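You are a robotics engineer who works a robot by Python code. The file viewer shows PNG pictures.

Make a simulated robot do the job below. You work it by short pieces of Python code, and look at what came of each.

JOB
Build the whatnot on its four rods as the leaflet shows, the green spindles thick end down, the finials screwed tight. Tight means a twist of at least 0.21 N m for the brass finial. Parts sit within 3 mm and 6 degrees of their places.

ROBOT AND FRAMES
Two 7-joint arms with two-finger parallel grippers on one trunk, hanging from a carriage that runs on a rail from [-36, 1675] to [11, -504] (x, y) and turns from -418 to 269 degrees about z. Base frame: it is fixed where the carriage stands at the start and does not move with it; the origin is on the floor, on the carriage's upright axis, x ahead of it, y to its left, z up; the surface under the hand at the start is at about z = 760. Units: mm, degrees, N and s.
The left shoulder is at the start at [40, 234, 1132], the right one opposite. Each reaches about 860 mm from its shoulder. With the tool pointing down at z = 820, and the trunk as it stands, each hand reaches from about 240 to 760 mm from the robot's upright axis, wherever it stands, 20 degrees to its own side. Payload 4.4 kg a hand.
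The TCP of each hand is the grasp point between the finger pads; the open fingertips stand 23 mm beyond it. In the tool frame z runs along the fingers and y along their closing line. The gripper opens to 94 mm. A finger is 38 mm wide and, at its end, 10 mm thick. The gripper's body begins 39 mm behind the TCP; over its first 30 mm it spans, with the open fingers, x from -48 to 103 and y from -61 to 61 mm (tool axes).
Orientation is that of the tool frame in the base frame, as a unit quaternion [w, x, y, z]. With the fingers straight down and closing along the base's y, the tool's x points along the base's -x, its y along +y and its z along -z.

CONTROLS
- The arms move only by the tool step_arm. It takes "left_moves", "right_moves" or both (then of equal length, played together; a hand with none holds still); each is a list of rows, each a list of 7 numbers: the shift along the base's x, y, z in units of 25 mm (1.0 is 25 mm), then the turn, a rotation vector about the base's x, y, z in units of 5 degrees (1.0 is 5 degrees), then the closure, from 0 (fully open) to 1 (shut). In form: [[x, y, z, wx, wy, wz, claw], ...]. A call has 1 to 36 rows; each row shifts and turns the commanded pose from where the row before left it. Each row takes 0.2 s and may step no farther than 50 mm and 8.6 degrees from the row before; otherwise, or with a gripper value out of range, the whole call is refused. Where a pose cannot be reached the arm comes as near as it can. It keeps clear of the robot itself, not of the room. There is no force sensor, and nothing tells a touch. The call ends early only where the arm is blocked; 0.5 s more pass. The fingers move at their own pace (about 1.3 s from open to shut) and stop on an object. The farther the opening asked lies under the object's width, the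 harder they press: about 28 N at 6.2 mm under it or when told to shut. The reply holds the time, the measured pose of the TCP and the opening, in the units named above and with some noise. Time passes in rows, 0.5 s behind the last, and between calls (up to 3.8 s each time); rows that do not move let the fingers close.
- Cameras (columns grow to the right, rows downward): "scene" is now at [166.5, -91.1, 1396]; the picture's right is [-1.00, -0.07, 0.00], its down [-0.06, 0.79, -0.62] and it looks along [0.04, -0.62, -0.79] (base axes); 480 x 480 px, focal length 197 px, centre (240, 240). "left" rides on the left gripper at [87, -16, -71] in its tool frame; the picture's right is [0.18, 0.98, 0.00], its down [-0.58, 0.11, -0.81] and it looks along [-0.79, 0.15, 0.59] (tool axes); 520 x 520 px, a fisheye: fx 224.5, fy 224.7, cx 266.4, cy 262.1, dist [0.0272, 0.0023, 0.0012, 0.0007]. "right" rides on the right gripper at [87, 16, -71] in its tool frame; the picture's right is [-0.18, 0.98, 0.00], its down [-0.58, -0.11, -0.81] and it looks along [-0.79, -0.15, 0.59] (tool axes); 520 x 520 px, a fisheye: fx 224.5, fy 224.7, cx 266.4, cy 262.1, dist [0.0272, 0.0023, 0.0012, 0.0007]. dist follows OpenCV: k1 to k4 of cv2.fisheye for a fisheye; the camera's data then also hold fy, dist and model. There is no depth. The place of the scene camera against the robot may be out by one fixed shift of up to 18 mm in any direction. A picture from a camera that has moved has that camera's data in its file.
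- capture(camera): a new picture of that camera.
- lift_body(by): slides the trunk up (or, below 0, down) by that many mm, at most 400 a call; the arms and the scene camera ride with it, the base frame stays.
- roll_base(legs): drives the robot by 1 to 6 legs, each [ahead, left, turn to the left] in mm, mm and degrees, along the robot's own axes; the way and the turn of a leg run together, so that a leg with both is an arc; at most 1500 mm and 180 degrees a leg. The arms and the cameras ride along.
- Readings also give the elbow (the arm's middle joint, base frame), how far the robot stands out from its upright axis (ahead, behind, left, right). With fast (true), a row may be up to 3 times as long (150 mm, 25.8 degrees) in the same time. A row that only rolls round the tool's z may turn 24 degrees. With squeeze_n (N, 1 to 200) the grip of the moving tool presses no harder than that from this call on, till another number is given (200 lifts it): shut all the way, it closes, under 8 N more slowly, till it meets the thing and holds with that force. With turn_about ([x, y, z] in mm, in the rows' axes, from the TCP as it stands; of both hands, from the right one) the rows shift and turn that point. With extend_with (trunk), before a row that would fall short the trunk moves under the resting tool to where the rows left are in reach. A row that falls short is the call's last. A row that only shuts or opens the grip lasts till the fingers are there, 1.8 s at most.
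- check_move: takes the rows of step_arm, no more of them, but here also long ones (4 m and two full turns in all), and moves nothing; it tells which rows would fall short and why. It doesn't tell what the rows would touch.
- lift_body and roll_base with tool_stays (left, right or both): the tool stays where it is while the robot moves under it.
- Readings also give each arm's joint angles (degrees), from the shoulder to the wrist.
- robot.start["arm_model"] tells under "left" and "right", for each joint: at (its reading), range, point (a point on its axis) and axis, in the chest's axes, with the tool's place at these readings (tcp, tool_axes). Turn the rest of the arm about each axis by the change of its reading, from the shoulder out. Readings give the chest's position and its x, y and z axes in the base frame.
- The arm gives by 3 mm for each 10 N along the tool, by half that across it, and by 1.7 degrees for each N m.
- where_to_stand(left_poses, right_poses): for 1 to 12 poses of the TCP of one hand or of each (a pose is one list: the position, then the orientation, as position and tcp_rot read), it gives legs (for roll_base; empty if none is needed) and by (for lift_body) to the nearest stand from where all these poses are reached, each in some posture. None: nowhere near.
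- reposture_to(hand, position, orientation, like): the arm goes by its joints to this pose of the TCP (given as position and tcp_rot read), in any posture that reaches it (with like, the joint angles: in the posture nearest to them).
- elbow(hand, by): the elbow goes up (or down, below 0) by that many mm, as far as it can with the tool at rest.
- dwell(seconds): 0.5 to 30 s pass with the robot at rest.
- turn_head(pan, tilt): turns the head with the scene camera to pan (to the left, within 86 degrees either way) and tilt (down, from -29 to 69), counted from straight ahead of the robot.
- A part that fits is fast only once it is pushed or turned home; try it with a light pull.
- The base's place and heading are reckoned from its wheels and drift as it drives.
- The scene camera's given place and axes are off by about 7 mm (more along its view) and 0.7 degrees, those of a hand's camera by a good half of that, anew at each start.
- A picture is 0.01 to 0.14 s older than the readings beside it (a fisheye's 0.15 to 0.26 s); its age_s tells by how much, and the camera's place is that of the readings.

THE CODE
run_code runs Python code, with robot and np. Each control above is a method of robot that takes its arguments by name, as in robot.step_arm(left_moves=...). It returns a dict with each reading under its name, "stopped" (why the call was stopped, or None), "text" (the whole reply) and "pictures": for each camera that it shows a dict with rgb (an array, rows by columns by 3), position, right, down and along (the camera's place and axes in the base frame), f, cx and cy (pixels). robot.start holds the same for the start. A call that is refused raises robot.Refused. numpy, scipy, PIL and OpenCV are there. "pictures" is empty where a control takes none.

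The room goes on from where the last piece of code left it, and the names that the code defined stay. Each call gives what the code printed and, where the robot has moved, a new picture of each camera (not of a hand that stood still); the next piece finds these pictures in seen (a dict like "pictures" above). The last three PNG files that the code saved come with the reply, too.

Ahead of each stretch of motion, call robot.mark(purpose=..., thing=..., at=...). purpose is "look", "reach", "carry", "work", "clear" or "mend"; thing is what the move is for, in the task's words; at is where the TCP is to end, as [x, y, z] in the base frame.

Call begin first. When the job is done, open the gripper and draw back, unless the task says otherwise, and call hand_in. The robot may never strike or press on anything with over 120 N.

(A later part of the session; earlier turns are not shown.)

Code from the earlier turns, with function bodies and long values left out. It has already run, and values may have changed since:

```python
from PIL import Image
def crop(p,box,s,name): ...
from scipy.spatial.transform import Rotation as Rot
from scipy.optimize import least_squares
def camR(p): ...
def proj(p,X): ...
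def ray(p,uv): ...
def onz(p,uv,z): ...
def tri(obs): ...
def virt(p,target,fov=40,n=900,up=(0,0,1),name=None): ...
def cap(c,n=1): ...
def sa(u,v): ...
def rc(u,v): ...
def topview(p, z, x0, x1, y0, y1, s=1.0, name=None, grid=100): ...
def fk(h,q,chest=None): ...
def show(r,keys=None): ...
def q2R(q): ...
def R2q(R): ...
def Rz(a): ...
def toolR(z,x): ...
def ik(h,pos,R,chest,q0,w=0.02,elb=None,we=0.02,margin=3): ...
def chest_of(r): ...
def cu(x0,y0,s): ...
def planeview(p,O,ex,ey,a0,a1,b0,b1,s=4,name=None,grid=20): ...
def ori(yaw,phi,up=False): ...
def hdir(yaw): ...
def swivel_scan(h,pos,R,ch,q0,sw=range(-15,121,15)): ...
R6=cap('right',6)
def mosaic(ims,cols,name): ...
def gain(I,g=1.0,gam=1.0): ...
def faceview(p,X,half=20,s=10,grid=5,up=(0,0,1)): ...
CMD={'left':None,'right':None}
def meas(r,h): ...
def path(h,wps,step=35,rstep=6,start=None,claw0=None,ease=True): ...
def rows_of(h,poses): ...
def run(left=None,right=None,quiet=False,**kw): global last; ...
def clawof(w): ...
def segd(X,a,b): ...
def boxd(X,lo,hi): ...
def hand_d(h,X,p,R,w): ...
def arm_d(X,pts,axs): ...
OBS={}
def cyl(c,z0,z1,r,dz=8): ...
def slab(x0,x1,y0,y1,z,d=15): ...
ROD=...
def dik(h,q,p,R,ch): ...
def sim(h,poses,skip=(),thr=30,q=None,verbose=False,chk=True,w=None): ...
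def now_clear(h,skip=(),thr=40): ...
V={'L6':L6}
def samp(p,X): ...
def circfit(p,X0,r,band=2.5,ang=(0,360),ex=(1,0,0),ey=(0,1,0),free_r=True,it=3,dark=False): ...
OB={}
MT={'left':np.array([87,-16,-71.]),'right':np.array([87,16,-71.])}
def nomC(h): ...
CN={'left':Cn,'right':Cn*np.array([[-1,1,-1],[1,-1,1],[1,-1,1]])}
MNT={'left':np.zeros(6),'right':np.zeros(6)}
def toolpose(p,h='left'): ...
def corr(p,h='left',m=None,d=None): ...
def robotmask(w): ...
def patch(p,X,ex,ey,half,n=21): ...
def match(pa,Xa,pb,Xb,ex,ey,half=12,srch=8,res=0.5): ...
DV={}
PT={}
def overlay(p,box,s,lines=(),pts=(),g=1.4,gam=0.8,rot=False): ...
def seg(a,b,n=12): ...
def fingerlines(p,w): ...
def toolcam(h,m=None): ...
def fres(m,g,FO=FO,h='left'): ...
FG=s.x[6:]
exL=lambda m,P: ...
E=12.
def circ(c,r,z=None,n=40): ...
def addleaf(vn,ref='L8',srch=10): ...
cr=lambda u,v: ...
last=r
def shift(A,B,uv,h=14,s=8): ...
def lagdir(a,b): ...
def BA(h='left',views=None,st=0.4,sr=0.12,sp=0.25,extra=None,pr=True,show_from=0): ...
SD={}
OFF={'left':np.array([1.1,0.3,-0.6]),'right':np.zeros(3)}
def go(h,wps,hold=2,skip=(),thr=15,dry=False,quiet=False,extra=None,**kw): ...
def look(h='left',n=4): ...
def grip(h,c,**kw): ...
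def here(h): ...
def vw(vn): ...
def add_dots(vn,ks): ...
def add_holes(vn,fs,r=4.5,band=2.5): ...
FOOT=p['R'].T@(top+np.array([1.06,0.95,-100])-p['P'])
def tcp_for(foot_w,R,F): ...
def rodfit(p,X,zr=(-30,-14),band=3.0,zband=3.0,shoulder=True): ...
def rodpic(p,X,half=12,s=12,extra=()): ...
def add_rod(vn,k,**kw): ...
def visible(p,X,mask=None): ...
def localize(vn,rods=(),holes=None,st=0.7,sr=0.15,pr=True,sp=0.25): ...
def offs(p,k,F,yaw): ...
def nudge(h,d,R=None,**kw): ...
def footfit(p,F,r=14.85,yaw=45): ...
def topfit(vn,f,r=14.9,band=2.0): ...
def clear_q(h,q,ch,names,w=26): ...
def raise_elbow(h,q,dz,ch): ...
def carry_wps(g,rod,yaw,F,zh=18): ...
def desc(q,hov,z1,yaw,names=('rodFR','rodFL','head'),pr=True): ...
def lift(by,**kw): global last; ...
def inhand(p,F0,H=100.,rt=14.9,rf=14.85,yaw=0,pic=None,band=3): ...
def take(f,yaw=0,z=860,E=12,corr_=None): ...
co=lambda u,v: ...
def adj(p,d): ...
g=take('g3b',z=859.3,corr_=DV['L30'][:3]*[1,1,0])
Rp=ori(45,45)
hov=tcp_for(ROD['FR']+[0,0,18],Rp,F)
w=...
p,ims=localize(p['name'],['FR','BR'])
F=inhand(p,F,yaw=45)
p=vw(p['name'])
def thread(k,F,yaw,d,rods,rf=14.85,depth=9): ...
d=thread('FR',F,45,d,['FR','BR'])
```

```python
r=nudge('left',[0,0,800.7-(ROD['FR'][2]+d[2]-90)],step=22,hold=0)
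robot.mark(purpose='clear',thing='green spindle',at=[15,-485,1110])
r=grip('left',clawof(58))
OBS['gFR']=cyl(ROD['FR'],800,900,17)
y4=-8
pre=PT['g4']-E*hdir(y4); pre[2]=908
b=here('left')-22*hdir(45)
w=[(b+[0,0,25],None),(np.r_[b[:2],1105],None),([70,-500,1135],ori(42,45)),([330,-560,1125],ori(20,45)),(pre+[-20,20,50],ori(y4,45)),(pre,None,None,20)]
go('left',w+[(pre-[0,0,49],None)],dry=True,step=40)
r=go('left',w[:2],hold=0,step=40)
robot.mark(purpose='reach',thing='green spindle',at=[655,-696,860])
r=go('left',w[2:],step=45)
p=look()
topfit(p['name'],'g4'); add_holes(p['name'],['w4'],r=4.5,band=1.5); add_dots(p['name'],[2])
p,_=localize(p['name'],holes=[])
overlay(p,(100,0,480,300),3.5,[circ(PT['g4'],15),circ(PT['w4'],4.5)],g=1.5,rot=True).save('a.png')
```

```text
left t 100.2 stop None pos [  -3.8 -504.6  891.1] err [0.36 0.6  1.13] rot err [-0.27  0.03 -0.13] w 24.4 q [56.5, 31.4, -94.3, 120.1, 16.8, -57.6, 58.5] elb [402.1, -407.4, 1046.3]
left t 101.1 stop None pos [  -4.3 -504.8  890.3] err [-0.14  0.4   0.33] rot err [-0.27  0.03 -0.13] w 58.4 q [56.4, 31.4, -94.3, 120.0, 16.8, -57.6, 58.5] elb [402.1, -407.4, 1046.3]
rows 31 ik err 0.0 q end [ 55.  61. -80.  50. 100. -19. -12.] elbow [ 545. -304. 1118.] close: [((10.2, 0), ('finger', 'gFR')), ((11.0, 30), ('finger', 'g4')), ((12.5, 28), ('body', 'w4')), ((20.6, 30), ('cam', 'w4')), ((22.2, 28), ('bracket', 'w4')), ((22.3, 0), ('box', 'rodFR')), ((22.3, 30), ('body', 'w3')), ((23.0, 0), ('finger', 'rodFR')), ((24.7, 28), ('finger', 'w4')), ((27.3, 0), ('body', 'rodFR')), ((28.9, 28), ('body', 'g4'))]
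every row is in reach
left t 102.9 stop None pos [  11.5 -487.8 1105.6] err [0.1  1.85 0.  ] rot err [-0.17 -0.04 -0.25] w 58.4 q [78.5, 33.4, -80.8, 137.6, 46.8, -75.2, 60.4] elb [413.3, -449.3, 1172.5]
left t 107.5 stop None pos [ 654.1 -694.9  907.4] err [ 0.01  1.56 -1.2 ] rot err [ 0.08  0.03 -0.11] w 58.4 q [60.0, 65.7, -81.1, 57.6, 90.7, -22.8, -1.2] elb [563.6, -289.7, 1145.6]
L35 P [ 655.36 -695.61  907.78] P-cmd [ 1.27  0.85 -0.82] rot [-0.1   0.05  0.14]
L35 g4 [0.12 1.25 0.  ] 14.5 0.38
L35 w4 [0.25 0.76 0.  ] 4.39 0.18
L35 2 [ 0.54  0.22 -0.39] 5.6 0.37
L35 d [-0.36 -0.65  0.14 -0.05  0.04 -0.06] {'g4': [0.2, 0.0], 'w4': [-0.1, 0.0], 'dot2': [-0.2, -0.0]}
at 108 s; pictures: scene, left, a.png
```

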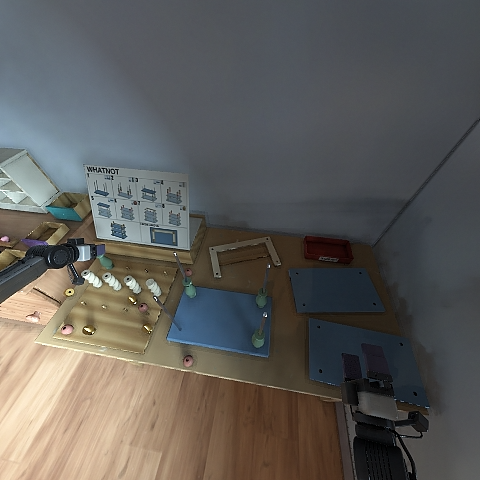

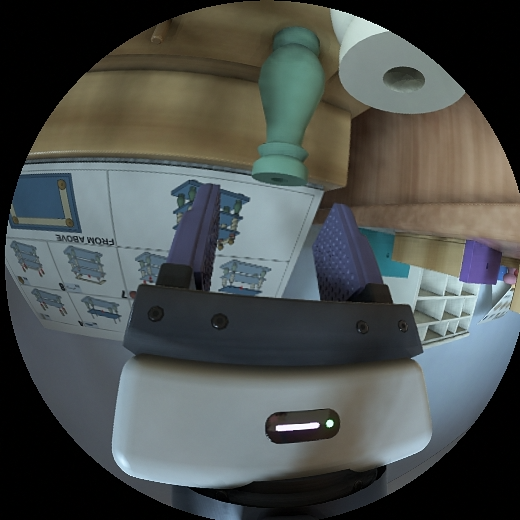

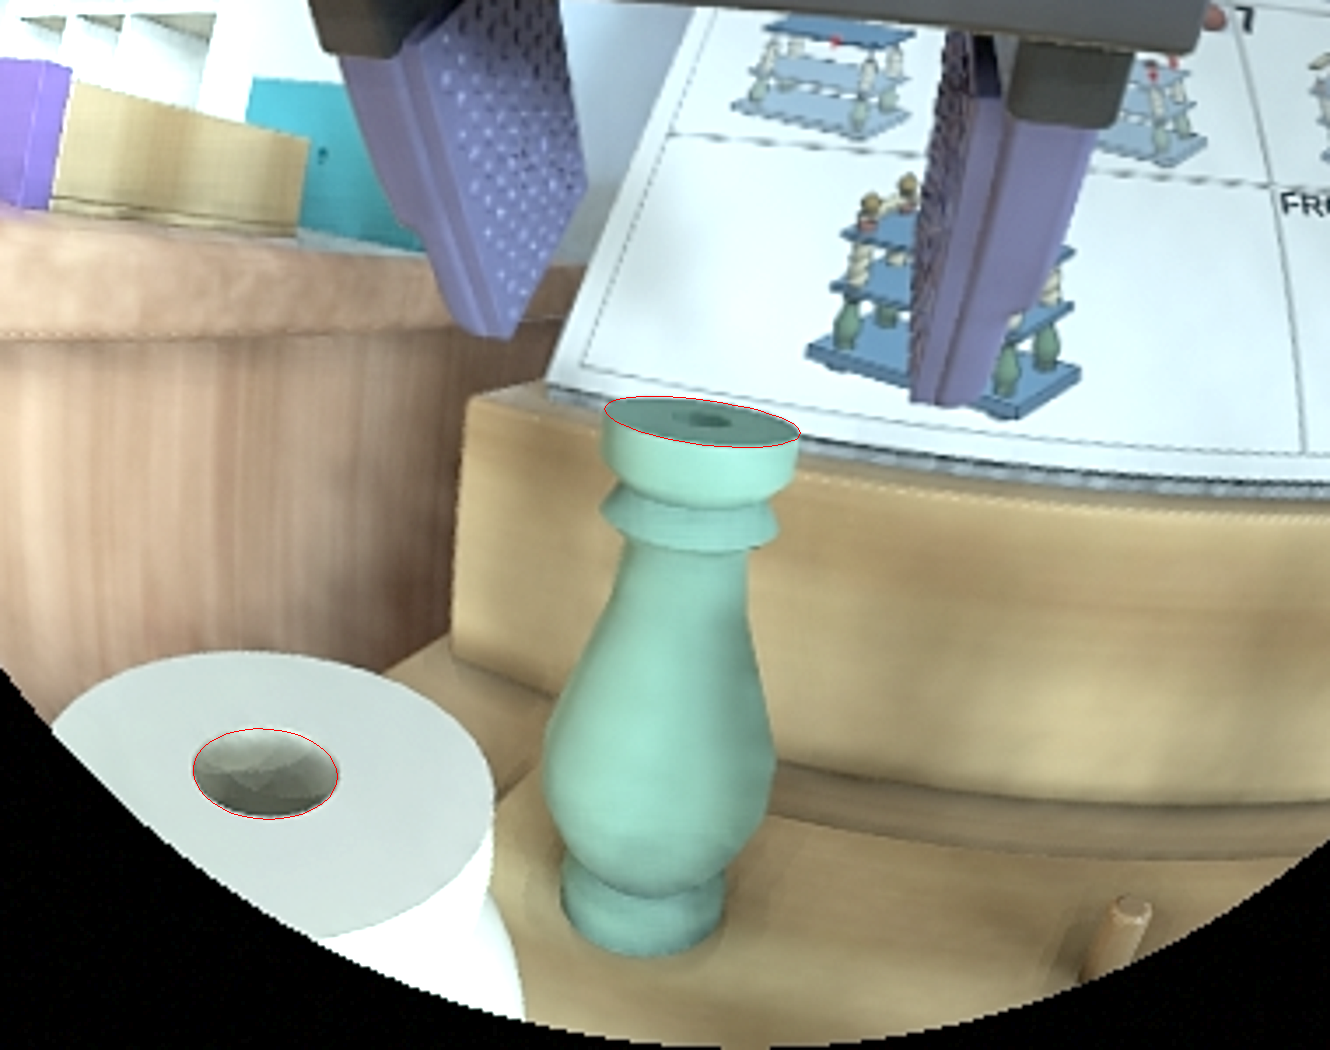

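```python
g=take('g4',yaw=y4,z=859.3,corr_=DV['L35'][:3]*[1,1,0])
robot.mark(purpose='carry',thing='green spindle',at=[262,-502,889])
r=go('left',[(g+[0,0,30],None,None,12),(g+[0,0,75],None,None,20)],hold=0)
if last['left_gripper_width']>20:
    p=look(); F=inhand(p,FOOT,yaw=y4); print(F)
    yF=55; Rp=ori(yF,45); hov=tcp_for(ROD['FL']+[0,0,18],Rp,F)
    w=[(g+[0,0,115],None,None,25),(g+[-70,35,220],ori(5,45)),([400,-560,1178],ori(35,45)),(hov+[30,0,8],Rp),(hov+[0,0,6],Rp,None,15),(hov,Rp,None,8)]
    go('left',w+[(hov-[0,0,281],None)],dry=True,step=34,skip=['rodFL'])
    r=go('left',w,step=34)
    p=look(); ims=[add_rod(p['name'],'FL')]
    p,im2=localize(p['name'],['FR','BR','BL']); F=inhand(p,F,yaw=yF); mosaic(ims+im2,4,'a.png')
    BA(extra=exL,st=0.7,sr=0.15,show_from=20)
    for k in ROD: ROD[k]=PT['rod'+k].copy(); print(k,ROD[k],SD['rod'+k])
    p=vw(p['name']); d=offs(p,'FL',F,yF)
```

```text
left t 108.7 stop None pos [ 653.5 -694.3  859.9] err [-0.94  1.51  0.  ] rot err [ 0.08  0.03 -0.11] w 58.4 q [53.9, 61.0, -77.4, 50.3, 97.8, -19.6, -10.9] elb [549.4, -299.7, 1115.8]
left t 109.6 stop None pos [ 653.1 -694.3  859.6] err [-1.34  1.51 -0.3 ] rot err [ 0.08  0.03 -0.11] w 25.9 q [53.9, 61.0, -77.4, 50.3, 97.8, -19.5, -10.9] elb [549.4, -299.7, 1115.8]
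left t 111.3 stop None pos [ 654.9 -695.5  934.4] err [ 0.46  0.31 -0.5 ] rot err [ 0.01 -0.05 -0.08] w 25.9 q [62.6, 67.7, -81.5, 60.7, 88.1, -25.2, 1.6] elb [566.0, -279.9, 1161.3]
L36 P [ 655.53 -695.42  935.77] P-cmd [1.09 0.39 0.87] rot [-0.07 -0.06  0.13]
dz -0.9 foot shift [ 1.02 -3.76  0.  ] r free 15.18 0.1 0.12
[53.76  0.9  73.49]
rows 30 ik err 0.0 q end [ 54.  72. -90. 121.  60. -22.   1.] elbow [ 582. -244. 1149.] close: []
every row is in reach
left t 115.7 stop None pos [ 263.4 -498.3 1172.4] err [ 0.45  0.9  -0.18] rot err [-0.27 -0.08 -0.1 ] w 25.9 q [83.2, 80.6, -71.9, 134.1, 97.6, -53.8, -1.0] elb [598.5, -218.7, 1232.8]
L37 P [ 263.82 -499.01 1172.93] P-cmd [0.87 0.2  0.35] rot [-0.24 -0.    0.05]
L37 FL [-1.82  1.85  1.8 ] 3.9
L37 d [ 2.38 -0.91 -0.73 -0.09  0.14 -0.23] {'rodFL': [0.7, -0.5], 'rh1': [-0.2, -0.2], 'rh2': [-0.1, -0.2], 's1FL': [0.8, -0.1], 'rodFR': [-0.0, 0.6], 'rodBR': [-0.1, 0.1], 'rodBL': [-1.1, 0.5]}
dz 0.8 foot shift [0.76 0.91 0.  ] r free 15.09 0.09 0.1
mount [-5.12 -3.32  2.47 -0.51  0.07 -0.09] +- [0.2  0.16 0.18 0.07 0.09 0.06]
L35 3 [-0.3  -0.19  0.18 -0.02  0.03 -0.02] rms 0.02 []
L37 7 [ 0.33 -0.56  0.19  0.02 -0.   -0.01] rms 0.08 []
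FR [  -9.36 -513.   1063.73] [0.46 0.47 0.45]
BR [  -6.3  -642.83 1064.16] [0.41 0.57 0.41]
FL [ 251.03 -506.99 1065.29] [0.44 0.36 0.4 ]
BL [ 253.67 -637.38 1064.72] [0.34 0.48 0.38]
foot-rod [ 2.99 -0.76 18.69] depth -2.01 side -2.34
at 116 s; pictures: scene, left, a.png
```

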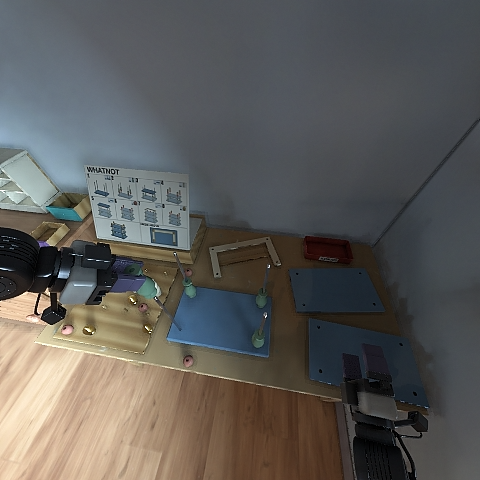

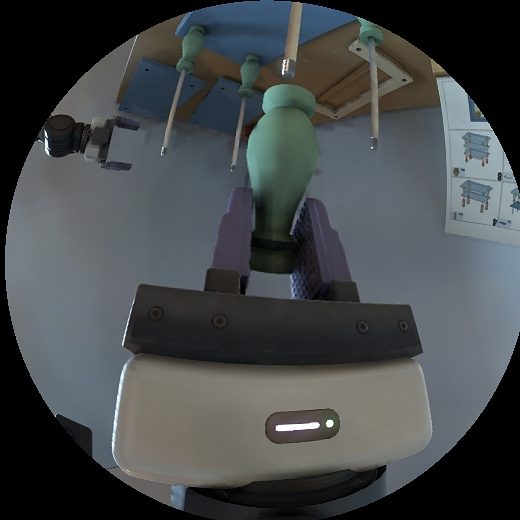

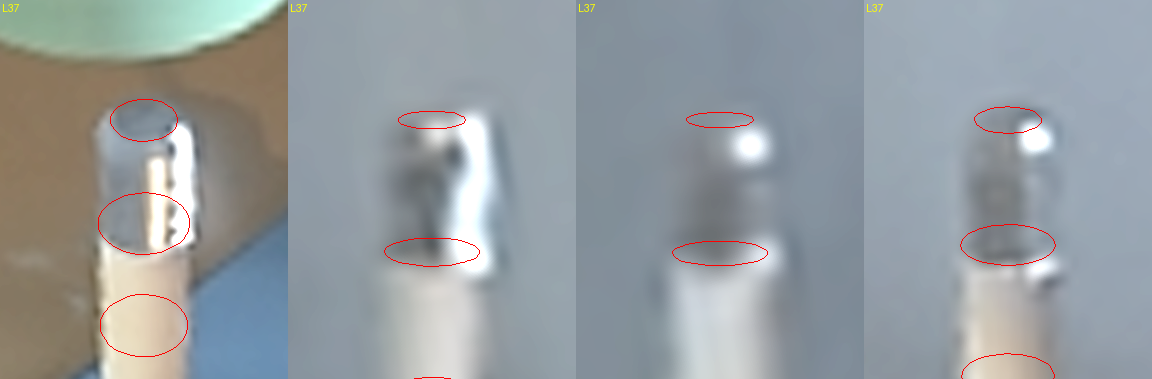

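```python
ims=[]
for vn,Fx in (('L14',FOOT),('L31',np.array([56.37,0.44,70.94])),('L36',np.array([53.76,0.9,73.49])),('L37',F)):
    q=vw(vn); f=q['P']+q['R']@Fx
    ims.append(overlay(q,(235,70,335,290),4.5,[circ(f+[0,0,100],14.9),circ(f,14.85)],g=2.0,gam=0.6,rot=True))
mosaic(ims,4,'a.png'); print(F)
```

```text
[54.    0.6  72.11]
at 116 s; pictures: a.png
```

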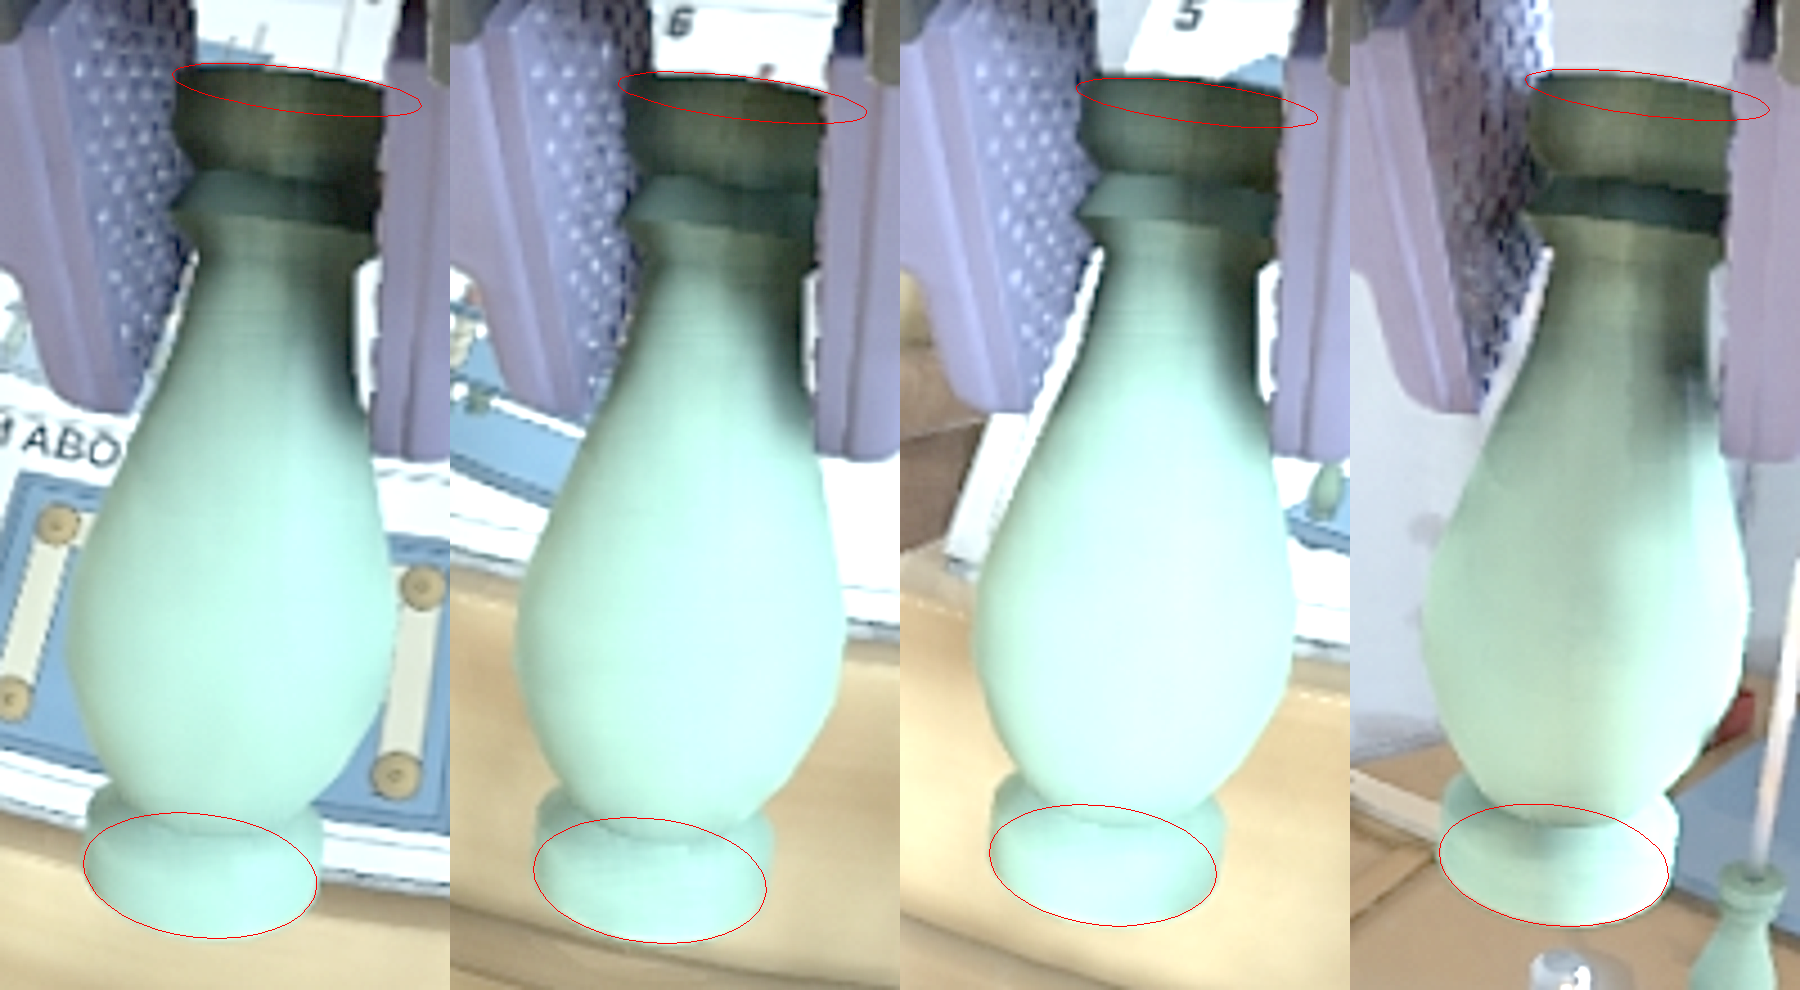

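```python
F=np.array([53.83,0.7,73.05])
p=vw('L37'); f_now=p['P']+p['R']@F; d=f_now-ROD['FL']
Rn=ori(yF,46.7); dR=Rn@Rp.T
newP=here('left')+(p['R']@F-dR@p['R']@F)+np.array([-d[0],-d[1],9-d[2]])
r=go('left',[(newP,Rn)],step=8)
p=look(); p,ims=localize(p['name'],['FL','BL','FR']); d=offs(p,'FL',F,yF); footfit(p,F,yaw=yF)
if np.hypot(*d[:2])<1.7:
    nudge('left',[-0.7*d[0],-0.7*d[1],-9-d[2]],step=6,hold=1)
    p=look(); s,rr,e=footfit(p,F,yaw=yF); d=offs(p,'FL',F,yF)
```

```text
left t 116.6 stop None pos [ 257.6 -498.6 1163.4] err [-0.75  0.84 -0.4 ] rot err [-0.2   0.19 -0.02] w 25.9 q [82.6, 79.5, -72.5, 134.3, 95.8, -54.7, 0.5] elb [598.3, -225.6, 1229.6]
L38 P [ 258.81 -498.05 1163.83] P-cmd [0.46 1.39 0.03] rot [-0.22  0.38  0.02]
L38 d [ 0.14 -1.94  0.68 -0.   -0.14  0.01] {'rh1': [0.1, -0.1], 'rh2': [-0.1, -0.0], 'rodFL': [0.1, 0.1], 'rodBL': [-0.1, 0.0], 'rodFR': [0.0, -0.0]}
foot-rod [-1.   -0.19  9.2 ] depth 0.93 side 0.42
foot moved in hand [-0.86 -0.77  0.  ] 15.47 0.16
left t 118.0 stop None pos [ 258.7 -497.7 1145.4] err [-0.35  1.61 -0.2 ] rot err [-0.17 -0.06 -0.13] w 25.9 q [80.4, 79.8, -73.6, 134.8, 93.3, -52.7, 0.3] elb [596.0, -223.8, 1227.6]
L39 P [ 258.86 -499.22 1146.75] P-cmd [-0.2   0.09  1.15] rot [-0.29  0.11 -0.06]
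foot moved in hand [-0.79 -0.68  0.  ] 15.39 0.19
foot-rod [-0.9   0.48 -8.57] depth 0.46 side 0.91
at 118 s; pictures: scene, left
```

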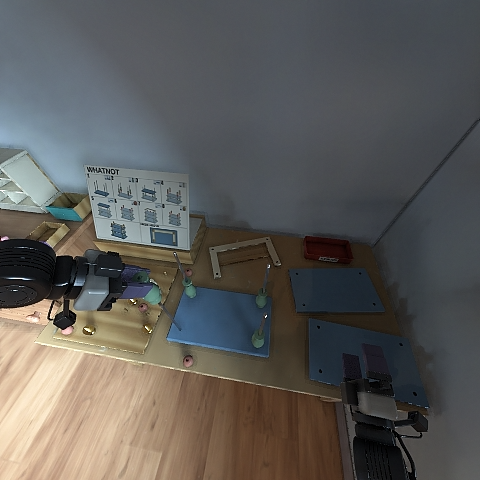

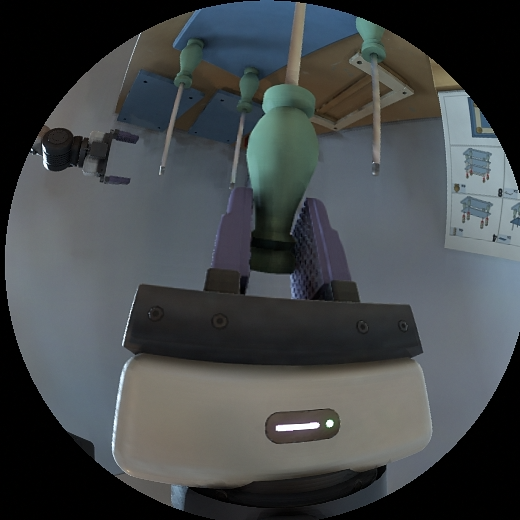

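```python
r=nudge('left',[0.4,-0.3,800.8-(ROD['FL'][2]+d[2])],step=22,hold=0)
robot.mark(purpose='clear',thing='green spindle',at=[280,-486,1105])
r=grip('left',clawof(58))
OBS['gFL']=cyl(ROD['FL'],800,900,17)
for f in PT:
    if f[:2] in('s1','s2','rh'): print(f,PT[f],SD.get(f))
def topv(p,z,x0,x1,y0,y1,s,g=2.0,grid=20): return gain(planeview(p,[0,0,z],[-1,0,0],[0,-1,0],-x1,-x0,-y1,-y0,s,grid=grid),g,.75)
topv(vw('L6'),791.5,-520,-100,-900,-370,2.2).save('a.png')
gain(Image.fromarray(virt(vw('L19'),[-200,-640,780],fov=40,n=900)['rgb']),1.8,.75).save('b.png')
```

```text
left t 121.0 stop None pos [ 260.4 -496.8  889.6] err [ 0.95  2.81 -0.08] rot err [-0.21  0.08 -0.11] w 24.3 q [55.7, 71.9, -92.0, 121.6, 59.1, -23.6, 2.6] elb [579.2, -247.7, 1143.9]
left t 122.2 stop None pos [ 258.9 -498.3  889.2] err [-0.55  1.31 -0.48] rot err [-0.21  0.08 -0.11] w 58.5 q [55.6, 71.8, -91.9, 121.6, 58.9, -23.7, 2.8] elb [581.3, -249.0, 1149.3]
rh1 [ 184.05 -742.63  791.28] [0.44 0.84 0.91]
rh2 [ 235.25 -862.14  791.53] [0.5  0.85 0.61]
rh3 [ -54.54 -844.57  792.05] [0.69 1.12 1.  ]
rh4 [  -3.35 -963.57  792.32] [0.68 1.41 1.07]
s2BL [-139.86 -798.09  793.73] [0.83 1.17 1.09]
s2BR [-395.66 -844.77  793.04] [2.82 2.55 2.56]
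s2FL [-163.16 -670.17  793.66] [0.89 0.99 1.11]
s2FR [-418.71 -716.89  793.27] [2.73 1.67 2.23]
s1FL [-205.36 -469.51  793.66] [1.14 0.9  1.59]
s1BL [-210.21 -599.03  793.77] [1.34 1.14 2.02]
s1BR [-470.38 -590.62  791.5 ] None
at 122 s; pictures: scene, left, a.png, b.png
```

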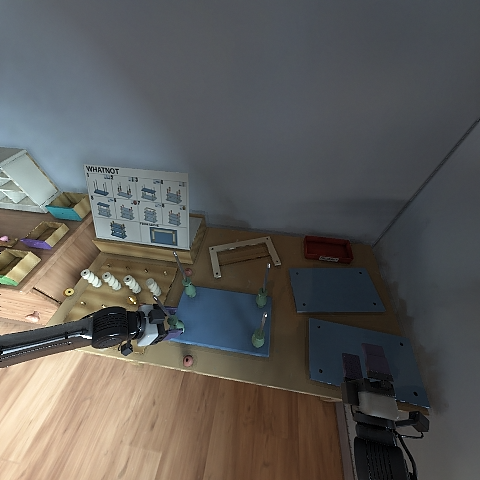

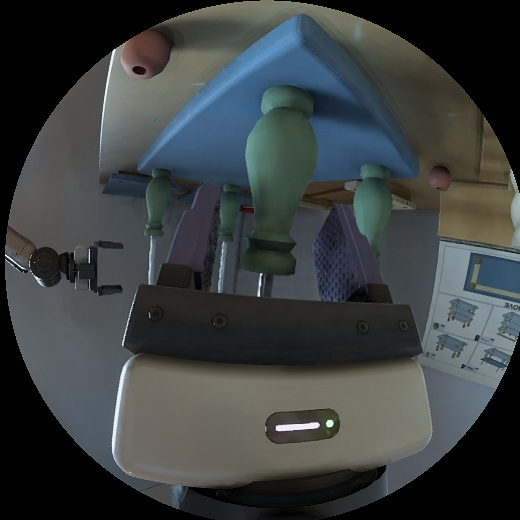

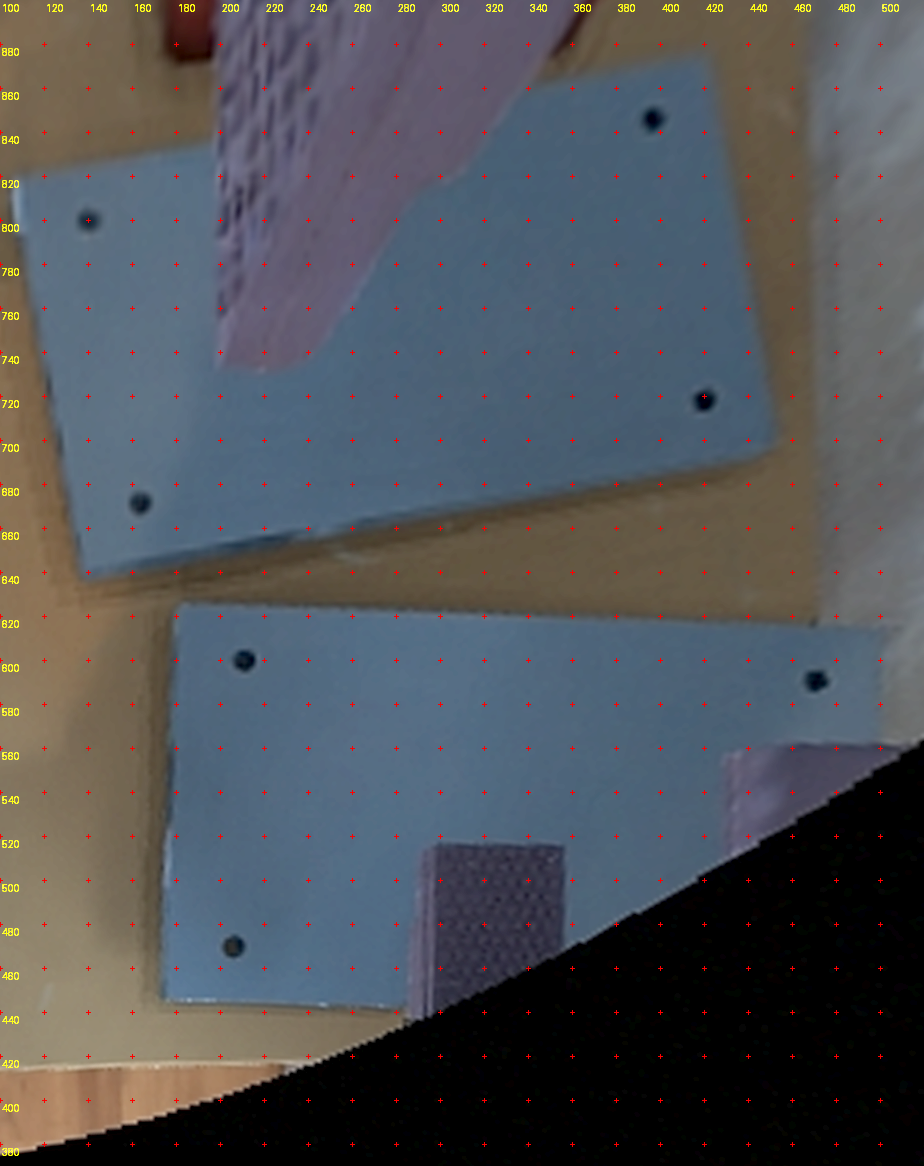

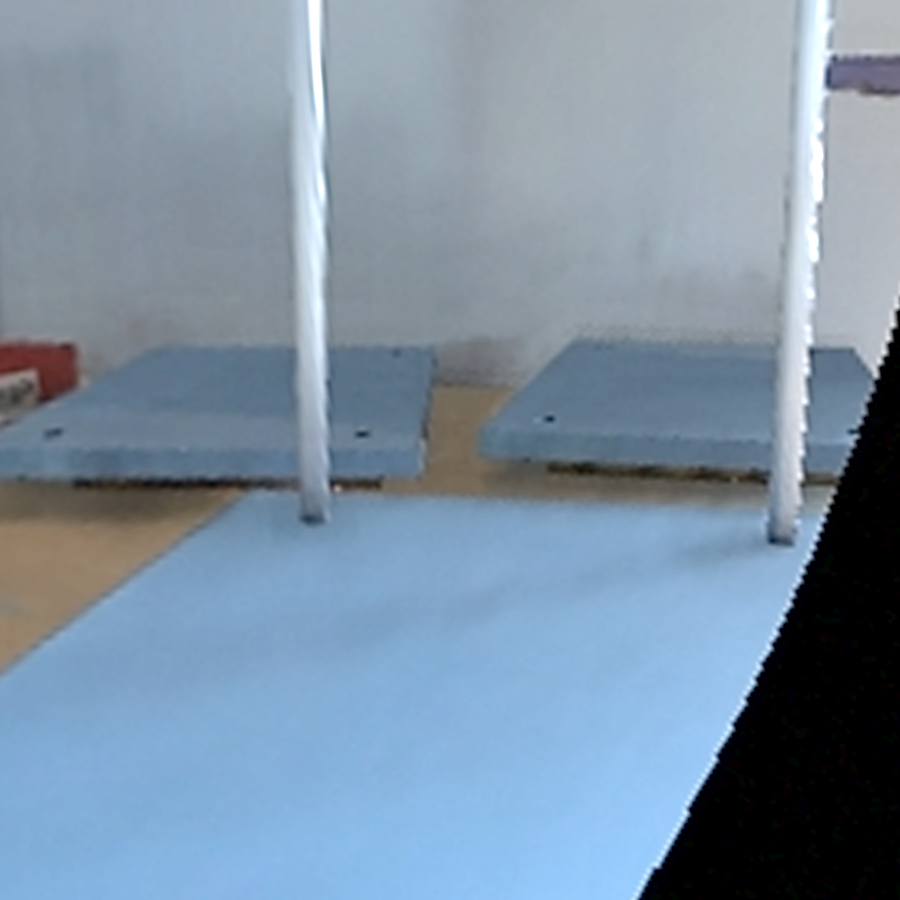

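```python
tc=toolcam('left')
for uv in [(141,285),(412,305),(124,345),(423,352)]:
    d=ray(tc,uv); 
    for x in (25,27): print(uv,tc['position']+d*(x-tc['position'][0])/d[0],end=' ')
    print()
Rn_=cap('right',6); V['R40']=Rn_; V['R6']=R6
p=corr(Rn_,'right'); print(p['P'],CMD['right'][0])
q=toolcam('right'); q['rgb']=Rn_['rgb']
overlay(q,(110,165,440,320),4.5,fingerlines(q,93.9),g=2.5,gam=0.7).save('a.png')
overlay(p,(220,0,520,300),3.5,[circ(PT[f],5) for f in ['s1BL','s2FL','s2BL','rh3','rh4']]+[circ(ROD['BR'],4)],g=2.2,gam=0.7).save('b.png')
```

```text
(141, 285) [ 25.   -45.41 -38.88] (141, 285) [ 27.   -44.49 -39.92] 
(412, 305) [ 25.    47.5  -39.02] (412, 305) [ 27.    45.15 -40.06] 
(124, 345) [ 25.   -45.68 -56.99] (124, 345) [ 27.   -44.75 -57.4 ] 
(423, 352) [ 25.    46.23 -57.45] (423, 352) [ 27.    43.93 -57.84] 
[-235.53 -467.32  992.99] [-234.6 -466.6  992.4]
at 122 s; pictures: a.png, b.png
```

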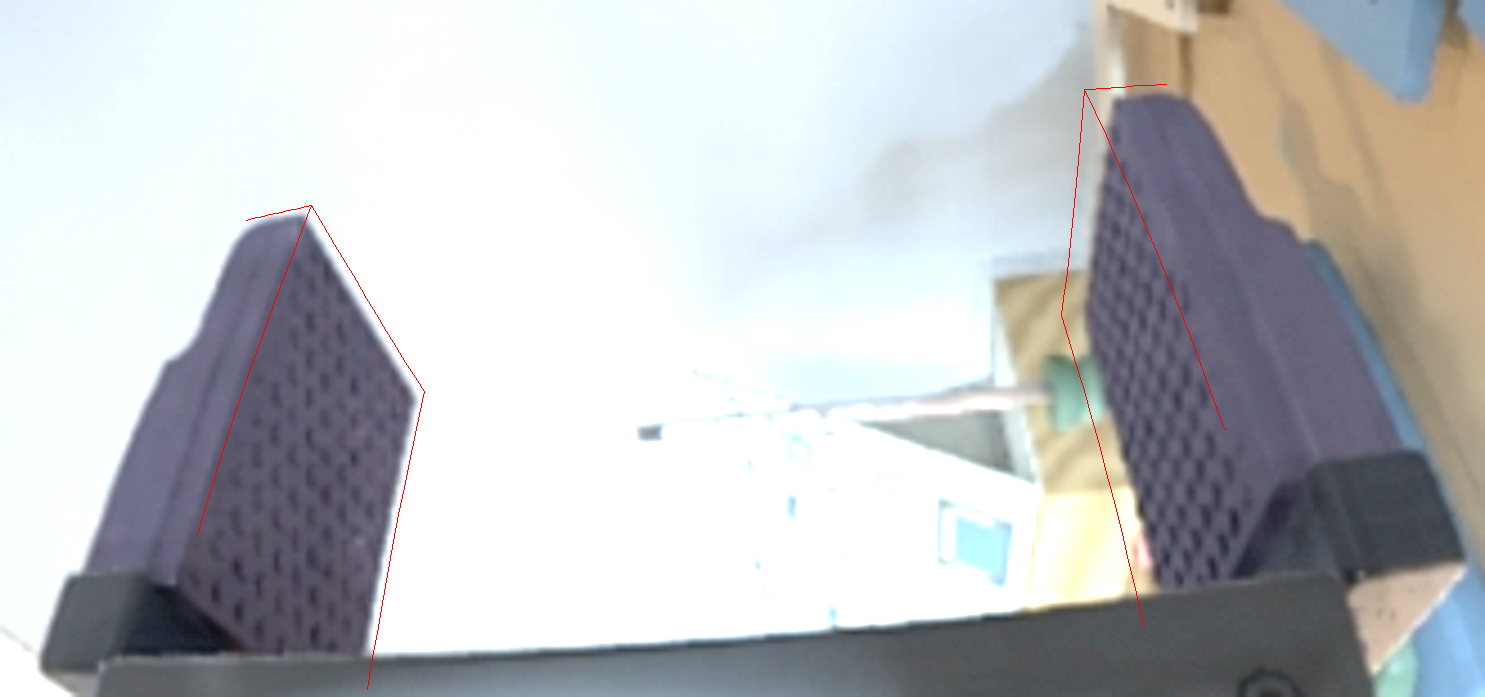

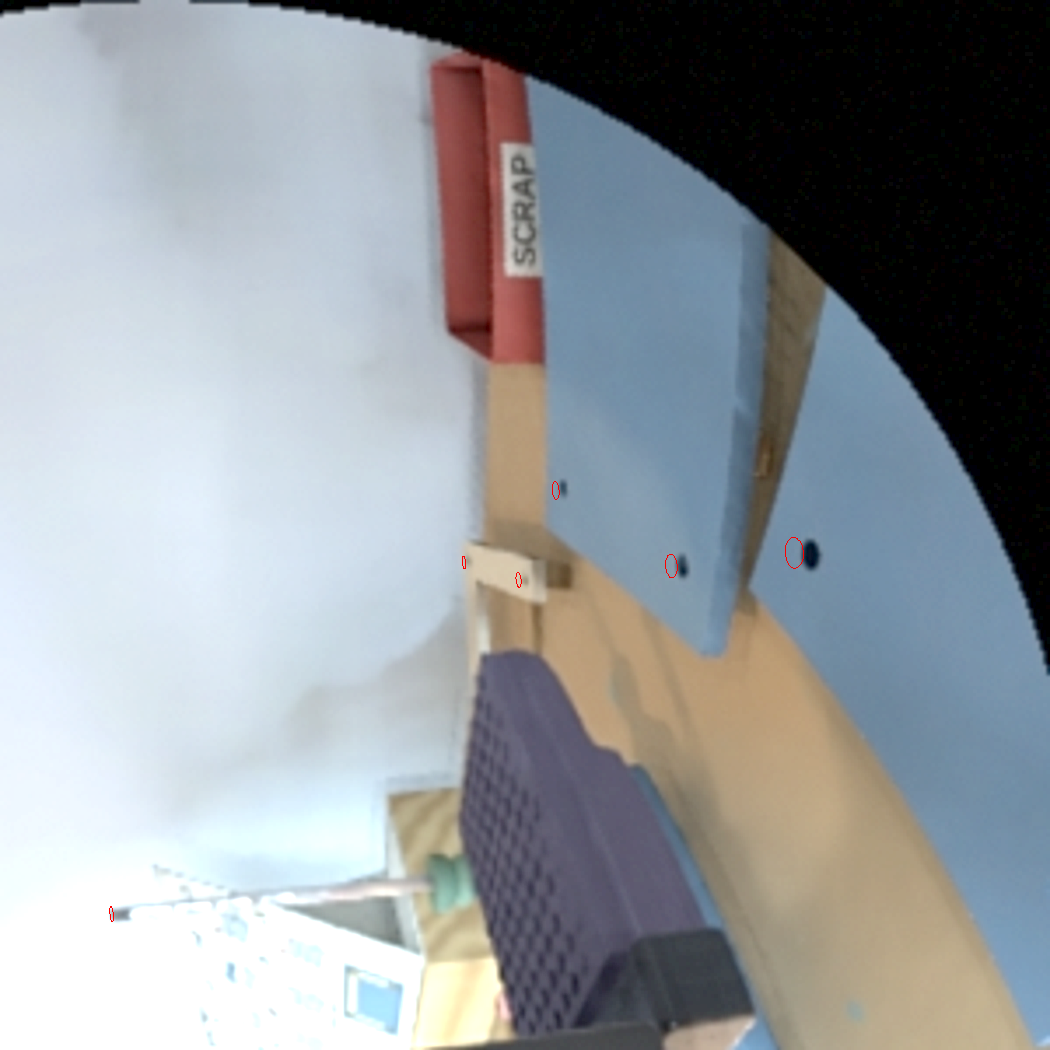

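```python
ca=cu(110,165,4.5); cb=cu(220,0,3.5)
FOr=[(93.9,-1,1,'tip',ca(304,215)),(93.9,-1,-1,'tip',ca(417,400)),(93.9,-1,1,'root',ca(178,584)),(93.9,1,1,'tip',ca(1117,99)),(93.9,1,-1,'tip',ca(1087,316)),(93.9,1,1,'root',ca(1283,485))]
for f,uv in {'s1BL':(811,555),'s2FL':(683,566),'s2BL':(563,488),'rh3':(525,581),'rh4':(468,563),'rodBR':(112,914)}.items(): OB[('R40',f)]=np.array(cb(*uv))
def fitR(views):
    def f(x):
        m=x[:6]; e=[fres(m,FG,FOr,'right').ravel()/0.7,m[:3]/4,m[3:]/0.4]
        e.append((proj(toolcam('right',m),np.array([[25,-46.3,-39],[25,46.3,-39.]]))-np.array([ca(100,660),ca(1335,572)])).ravel()/1.5)
        for i,v in enumerate(views):
            d=x[6+6*i:12+6*i]; fs=[f for u,f in OB if u==v and f in PT]
            e+=[((proj(corr(V[v],'right',m,d),np.array([PT[f] for f in fs]))-np.array([OB[(v,f)] for f in fs]))/0.5).ravel(),d[:3]/1.5,d[3:]/0.15]
        return np.concatenate(e)
    s=least_squares(f,np.zeros(6+6*len(views)),loss='soft_l1',f_scale=2); MNT['right']=s.x[:6]
    for i,v in enumerate(views): DV[v]=s.x[6+6*i:12+6*i]
    print(s.x,np.abs(s.fun).max())
fitR(['R40'])
OFF['right']=corr(Rn_,'right')['P']-CMD['right'][0]; print(OFF['right'])
def shelf_frame(FL,BL,BR=None):
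    ey=(FL-BL); ey[2]=0; ey/=np.linalg.norm(ey); ex=np.cross(ey,[0,0,1]); return ex,ey
ex1,ey1=shelf_frame(PT['s1FL'],PT['s1BL']); print(ex1,ey1,np.degrees(np.arctan2(ex1[1],ex1[0])))
C1=(PT['s1FL']+PT['s1BL'])/2-130*ex1; print('shelf1 centre',C1,'BR pred',C1-130*ex1-65*ey1)
def oriS(yawd,alpha,roll=0):
    # tool z into the shelf (-ey), pitched down by alpha, camera on the -x side
    R=toolR([0,-np.cos(np.radians(alpha)),-np.sin(np.radians(alpha))],[-1,0,0]); return Rz(yawd)@R
yaw1=np.degrees(np.arctan2(ex1[1],ex1[0]))
INS=19
G1=C1+(90-INS)*ey1; G1[2]=815.5; print(G1)
preS=G1+ey1*(INS+23+14)
OBS['shelf1']=np.array([C1+a*ex1+b*ey1-[0,0,c] for a in np.linspace(-160,160,33) for b in np.linspace(-90,90,19) for c in (0,12)])
OBS['table']=slab(-505,735,-1010,-393,760,12)
wr=[([-290,-392,930],oriS(yaw1/2,4),clawof(80)),(preS+[0,0,20],oriS(yaw1,6),clawof(74)),(preS,None,None,15)]
go('right',wr+[(G1,None)],dry=True)
Ro=ori(0,85); camO=np.array([118,-478,1290.]); PO=camO-Ro@(MT['left']+MNT['left'][:3]); print(PO)
b=here('left')-22*hdir(yF)
wl=[(b+[0,0,25],None),(np.r_[b[:2],1110],None),([230,-520,1190],ori(30,65)),(PO,Ro)]
go('left',wl,dry=True,step=40)
Cc=(Ro@Rot.from_rotvec(np.radians(MNT['left'][3:])).as_matrix()@CN['left'].T).T
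pv=dict(vw('L30')); pv.update(position=camO,right=Cc[0],down=Cc[1],along=Cc[2])
overlay(pv,(0,0,520,320),2,[circ(ROD[k],5,z) for k in ROD for z in (1065,1090)]).save('a.png')
```

```text
[-3.28 -1.98  4.35  0.12  0.08 -0.22  0.54  0.05  0.37 -0.04  0.07  0.07] 1.8853696283915968
[-0.93 -0.72  0.59]
[ 1.   -0.04  0.  ] [0.04 1.   0.  ] -2.1441316157618373
shelf1 centre [-337.69 -529.41  793.72] BR pred [-470.04 -589.5   793.72]
[-335.04 -458.46  815.5 ]
rows 13 ik err 0.0 q end [-28.  12.   6. 112. -26.  -1. -51.] elbow [-312.   24.  893.] close: [((1.6, 9), ('body', 'table')), ((2.1, 12), ('finger', 'shelf1')), ((2.8, 12), ('finger', 'table')), ((23.1, 12), ('body', 'shelf1')), ((28.7, 12), ('box', 'table'))]
every row is in reach
[ 137.32 -565.54 1228.87]
rows 20 ik err 0.0 q end [ 102.   36.  -79.  108.  101. -103.   73.] elbow [ 431. -439. 1304.] close: [((11.0, 0), ('finger', 'gFL')), ((20.7, 0), ('box', 'rodFL')), ((21.9, 0), ('finger', 'rodFL')), ((26.4, 0), ('body', 'rodFL'))]
every row is in reach
at 122 s; pictures: scene, a.png
```

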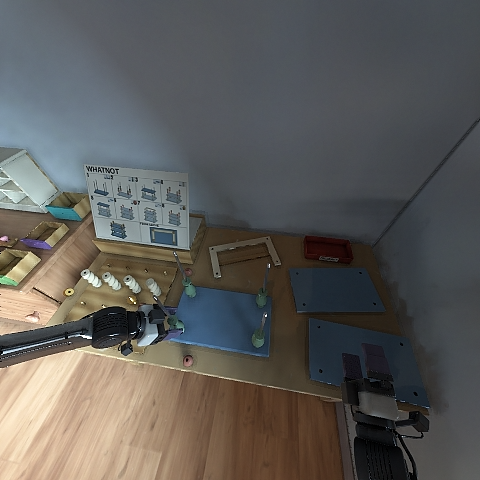

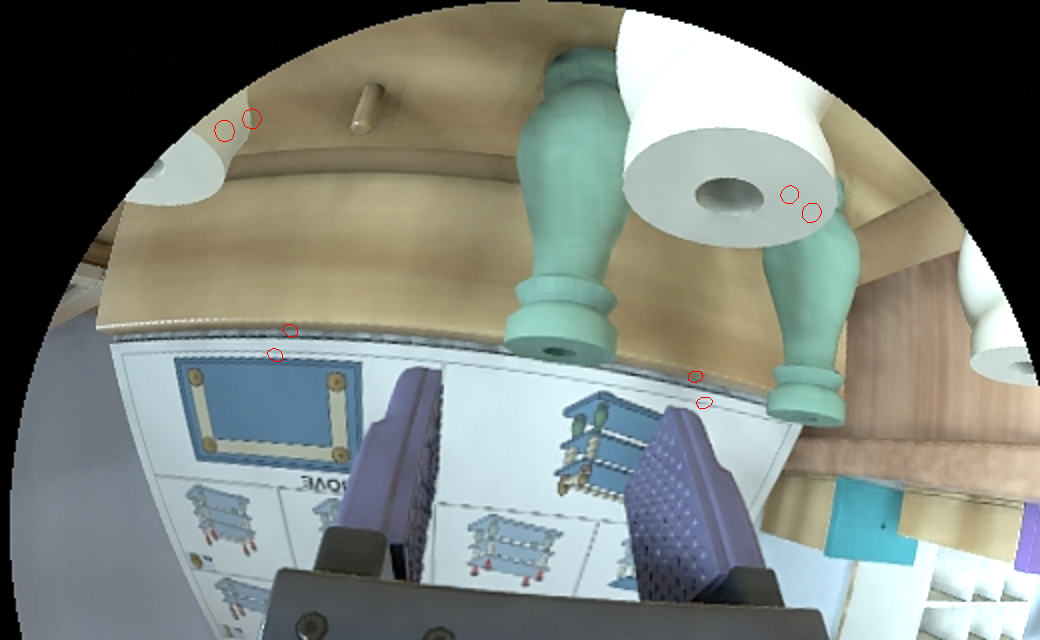

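```python
def plan(h,wps,**pk):
    return path(h,[((None if w[0] is None else np.array(w[0],float)-OFF[h]),)+tuple(w[1:]) for w in wps],**pk)
camO=np.array([116,-492,1290.]); PO=camO-Ro@(MT['left']+MNT['left'][:3])
wl[-1]=(PO,Ro)
pl_=plan('left',wl,step=40); pr_=plan('right',wr,step=18)
print(len(pl_),len(pr_))
robot.mark(purpose='reach',thing='first shelf (right hand; the left hand draws clear to watch the rod tops)',at=[float(v) for v in G1])
n=9
r=run(left=pl_[:n],right=pr_[:n])
if r['stopped'] is None and r['right_elbow'][0]>-400:
    a=pl_[n:]; b_=pr_[n:]; m=max(len(a),len(b_))+2
    r=run(left=a+[a[-1]]*(m-len(a)),right=b_+[b_[-1]]*(m-len(b_)))
pO=look('left',6); pr=look('right',6)
def shelflines(C,ex,ey,t=12):
    c=[C+a*160*ex+b*90*ey for a,b in((1,1),(-1,1),(-1,-1),(1,-1))]
    return [seg(c[i],c[(i+1)%4],30) for i in range(4)]+[seg(c[0]-[0,0,t],c[1]-[0,0,t],30)]
overlay(pr,(200,0,520,330),3.2,shelflines(C1,ex1,ey1),g=2.2,gam=0.7).transpose(Image.ROTATE_270).save('a.png')
overlay(pO,(40,0,500,260),3,[circ(ROD[k],4) for k in ROD],rot=True).save('b.png')
```

```text
18 15
left t 125.2 stop None pos [ 251.9 -504.4 1153.7] err [-0.07  0.08  1.1 ] rot err [-0.16 -0.08 -0.02] w 58.5 q [83.4, 73.2, -71.8, 135.5, 85.4, -67.9, 22.7] elb [583.9, -267.3, 1227.2]
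right t 125.2 stop None pos [-302.3 -395.1  897.9] err [ 0.68 -0.42 -0.89] rot err [ 0.13 -0.01 -0.28] w 79.4 q [-40.3, 11.6, 5.4, 131.4, -26.0, -7.8, -51.4] elb [-310.0, 92.1, 936.7]
left t 127.6 stop None pos [ 133.4 -579.3 1226.9] err [-0.82  0.54 -2.57] rot err [-0.11  0.23 -0.25] w 58.5 q [102.7, 35.4, -81.0, 105.1, 99.7, -101.1, 71.4] elb [425.8, -439.0, 1308.5]
right t 127.6 stop None pos [-332.2 -402.4  815. ] err [-0.19 -0.63  0.09] rot err [-0.32  0.03  0.12] w 74.7 q [-36.2, 8.0, 9.5, 115.0, -26.9, 5.5, -51.4] elb [-287.2, 71.5, 916.0]
L40 P [ 132.69 -579.72 1228.04] P-cmd [-1.53  0.12 -1.43] rot [-0.14  0.11 -0.05]
R41 P [-334.04 -402.02  815.22] P-cmd [-2.02 -0.24  0.31] rot [-0.29  0.03  0.02]
at 128 s; pictures: scene, right, left, a.png, b.png
```

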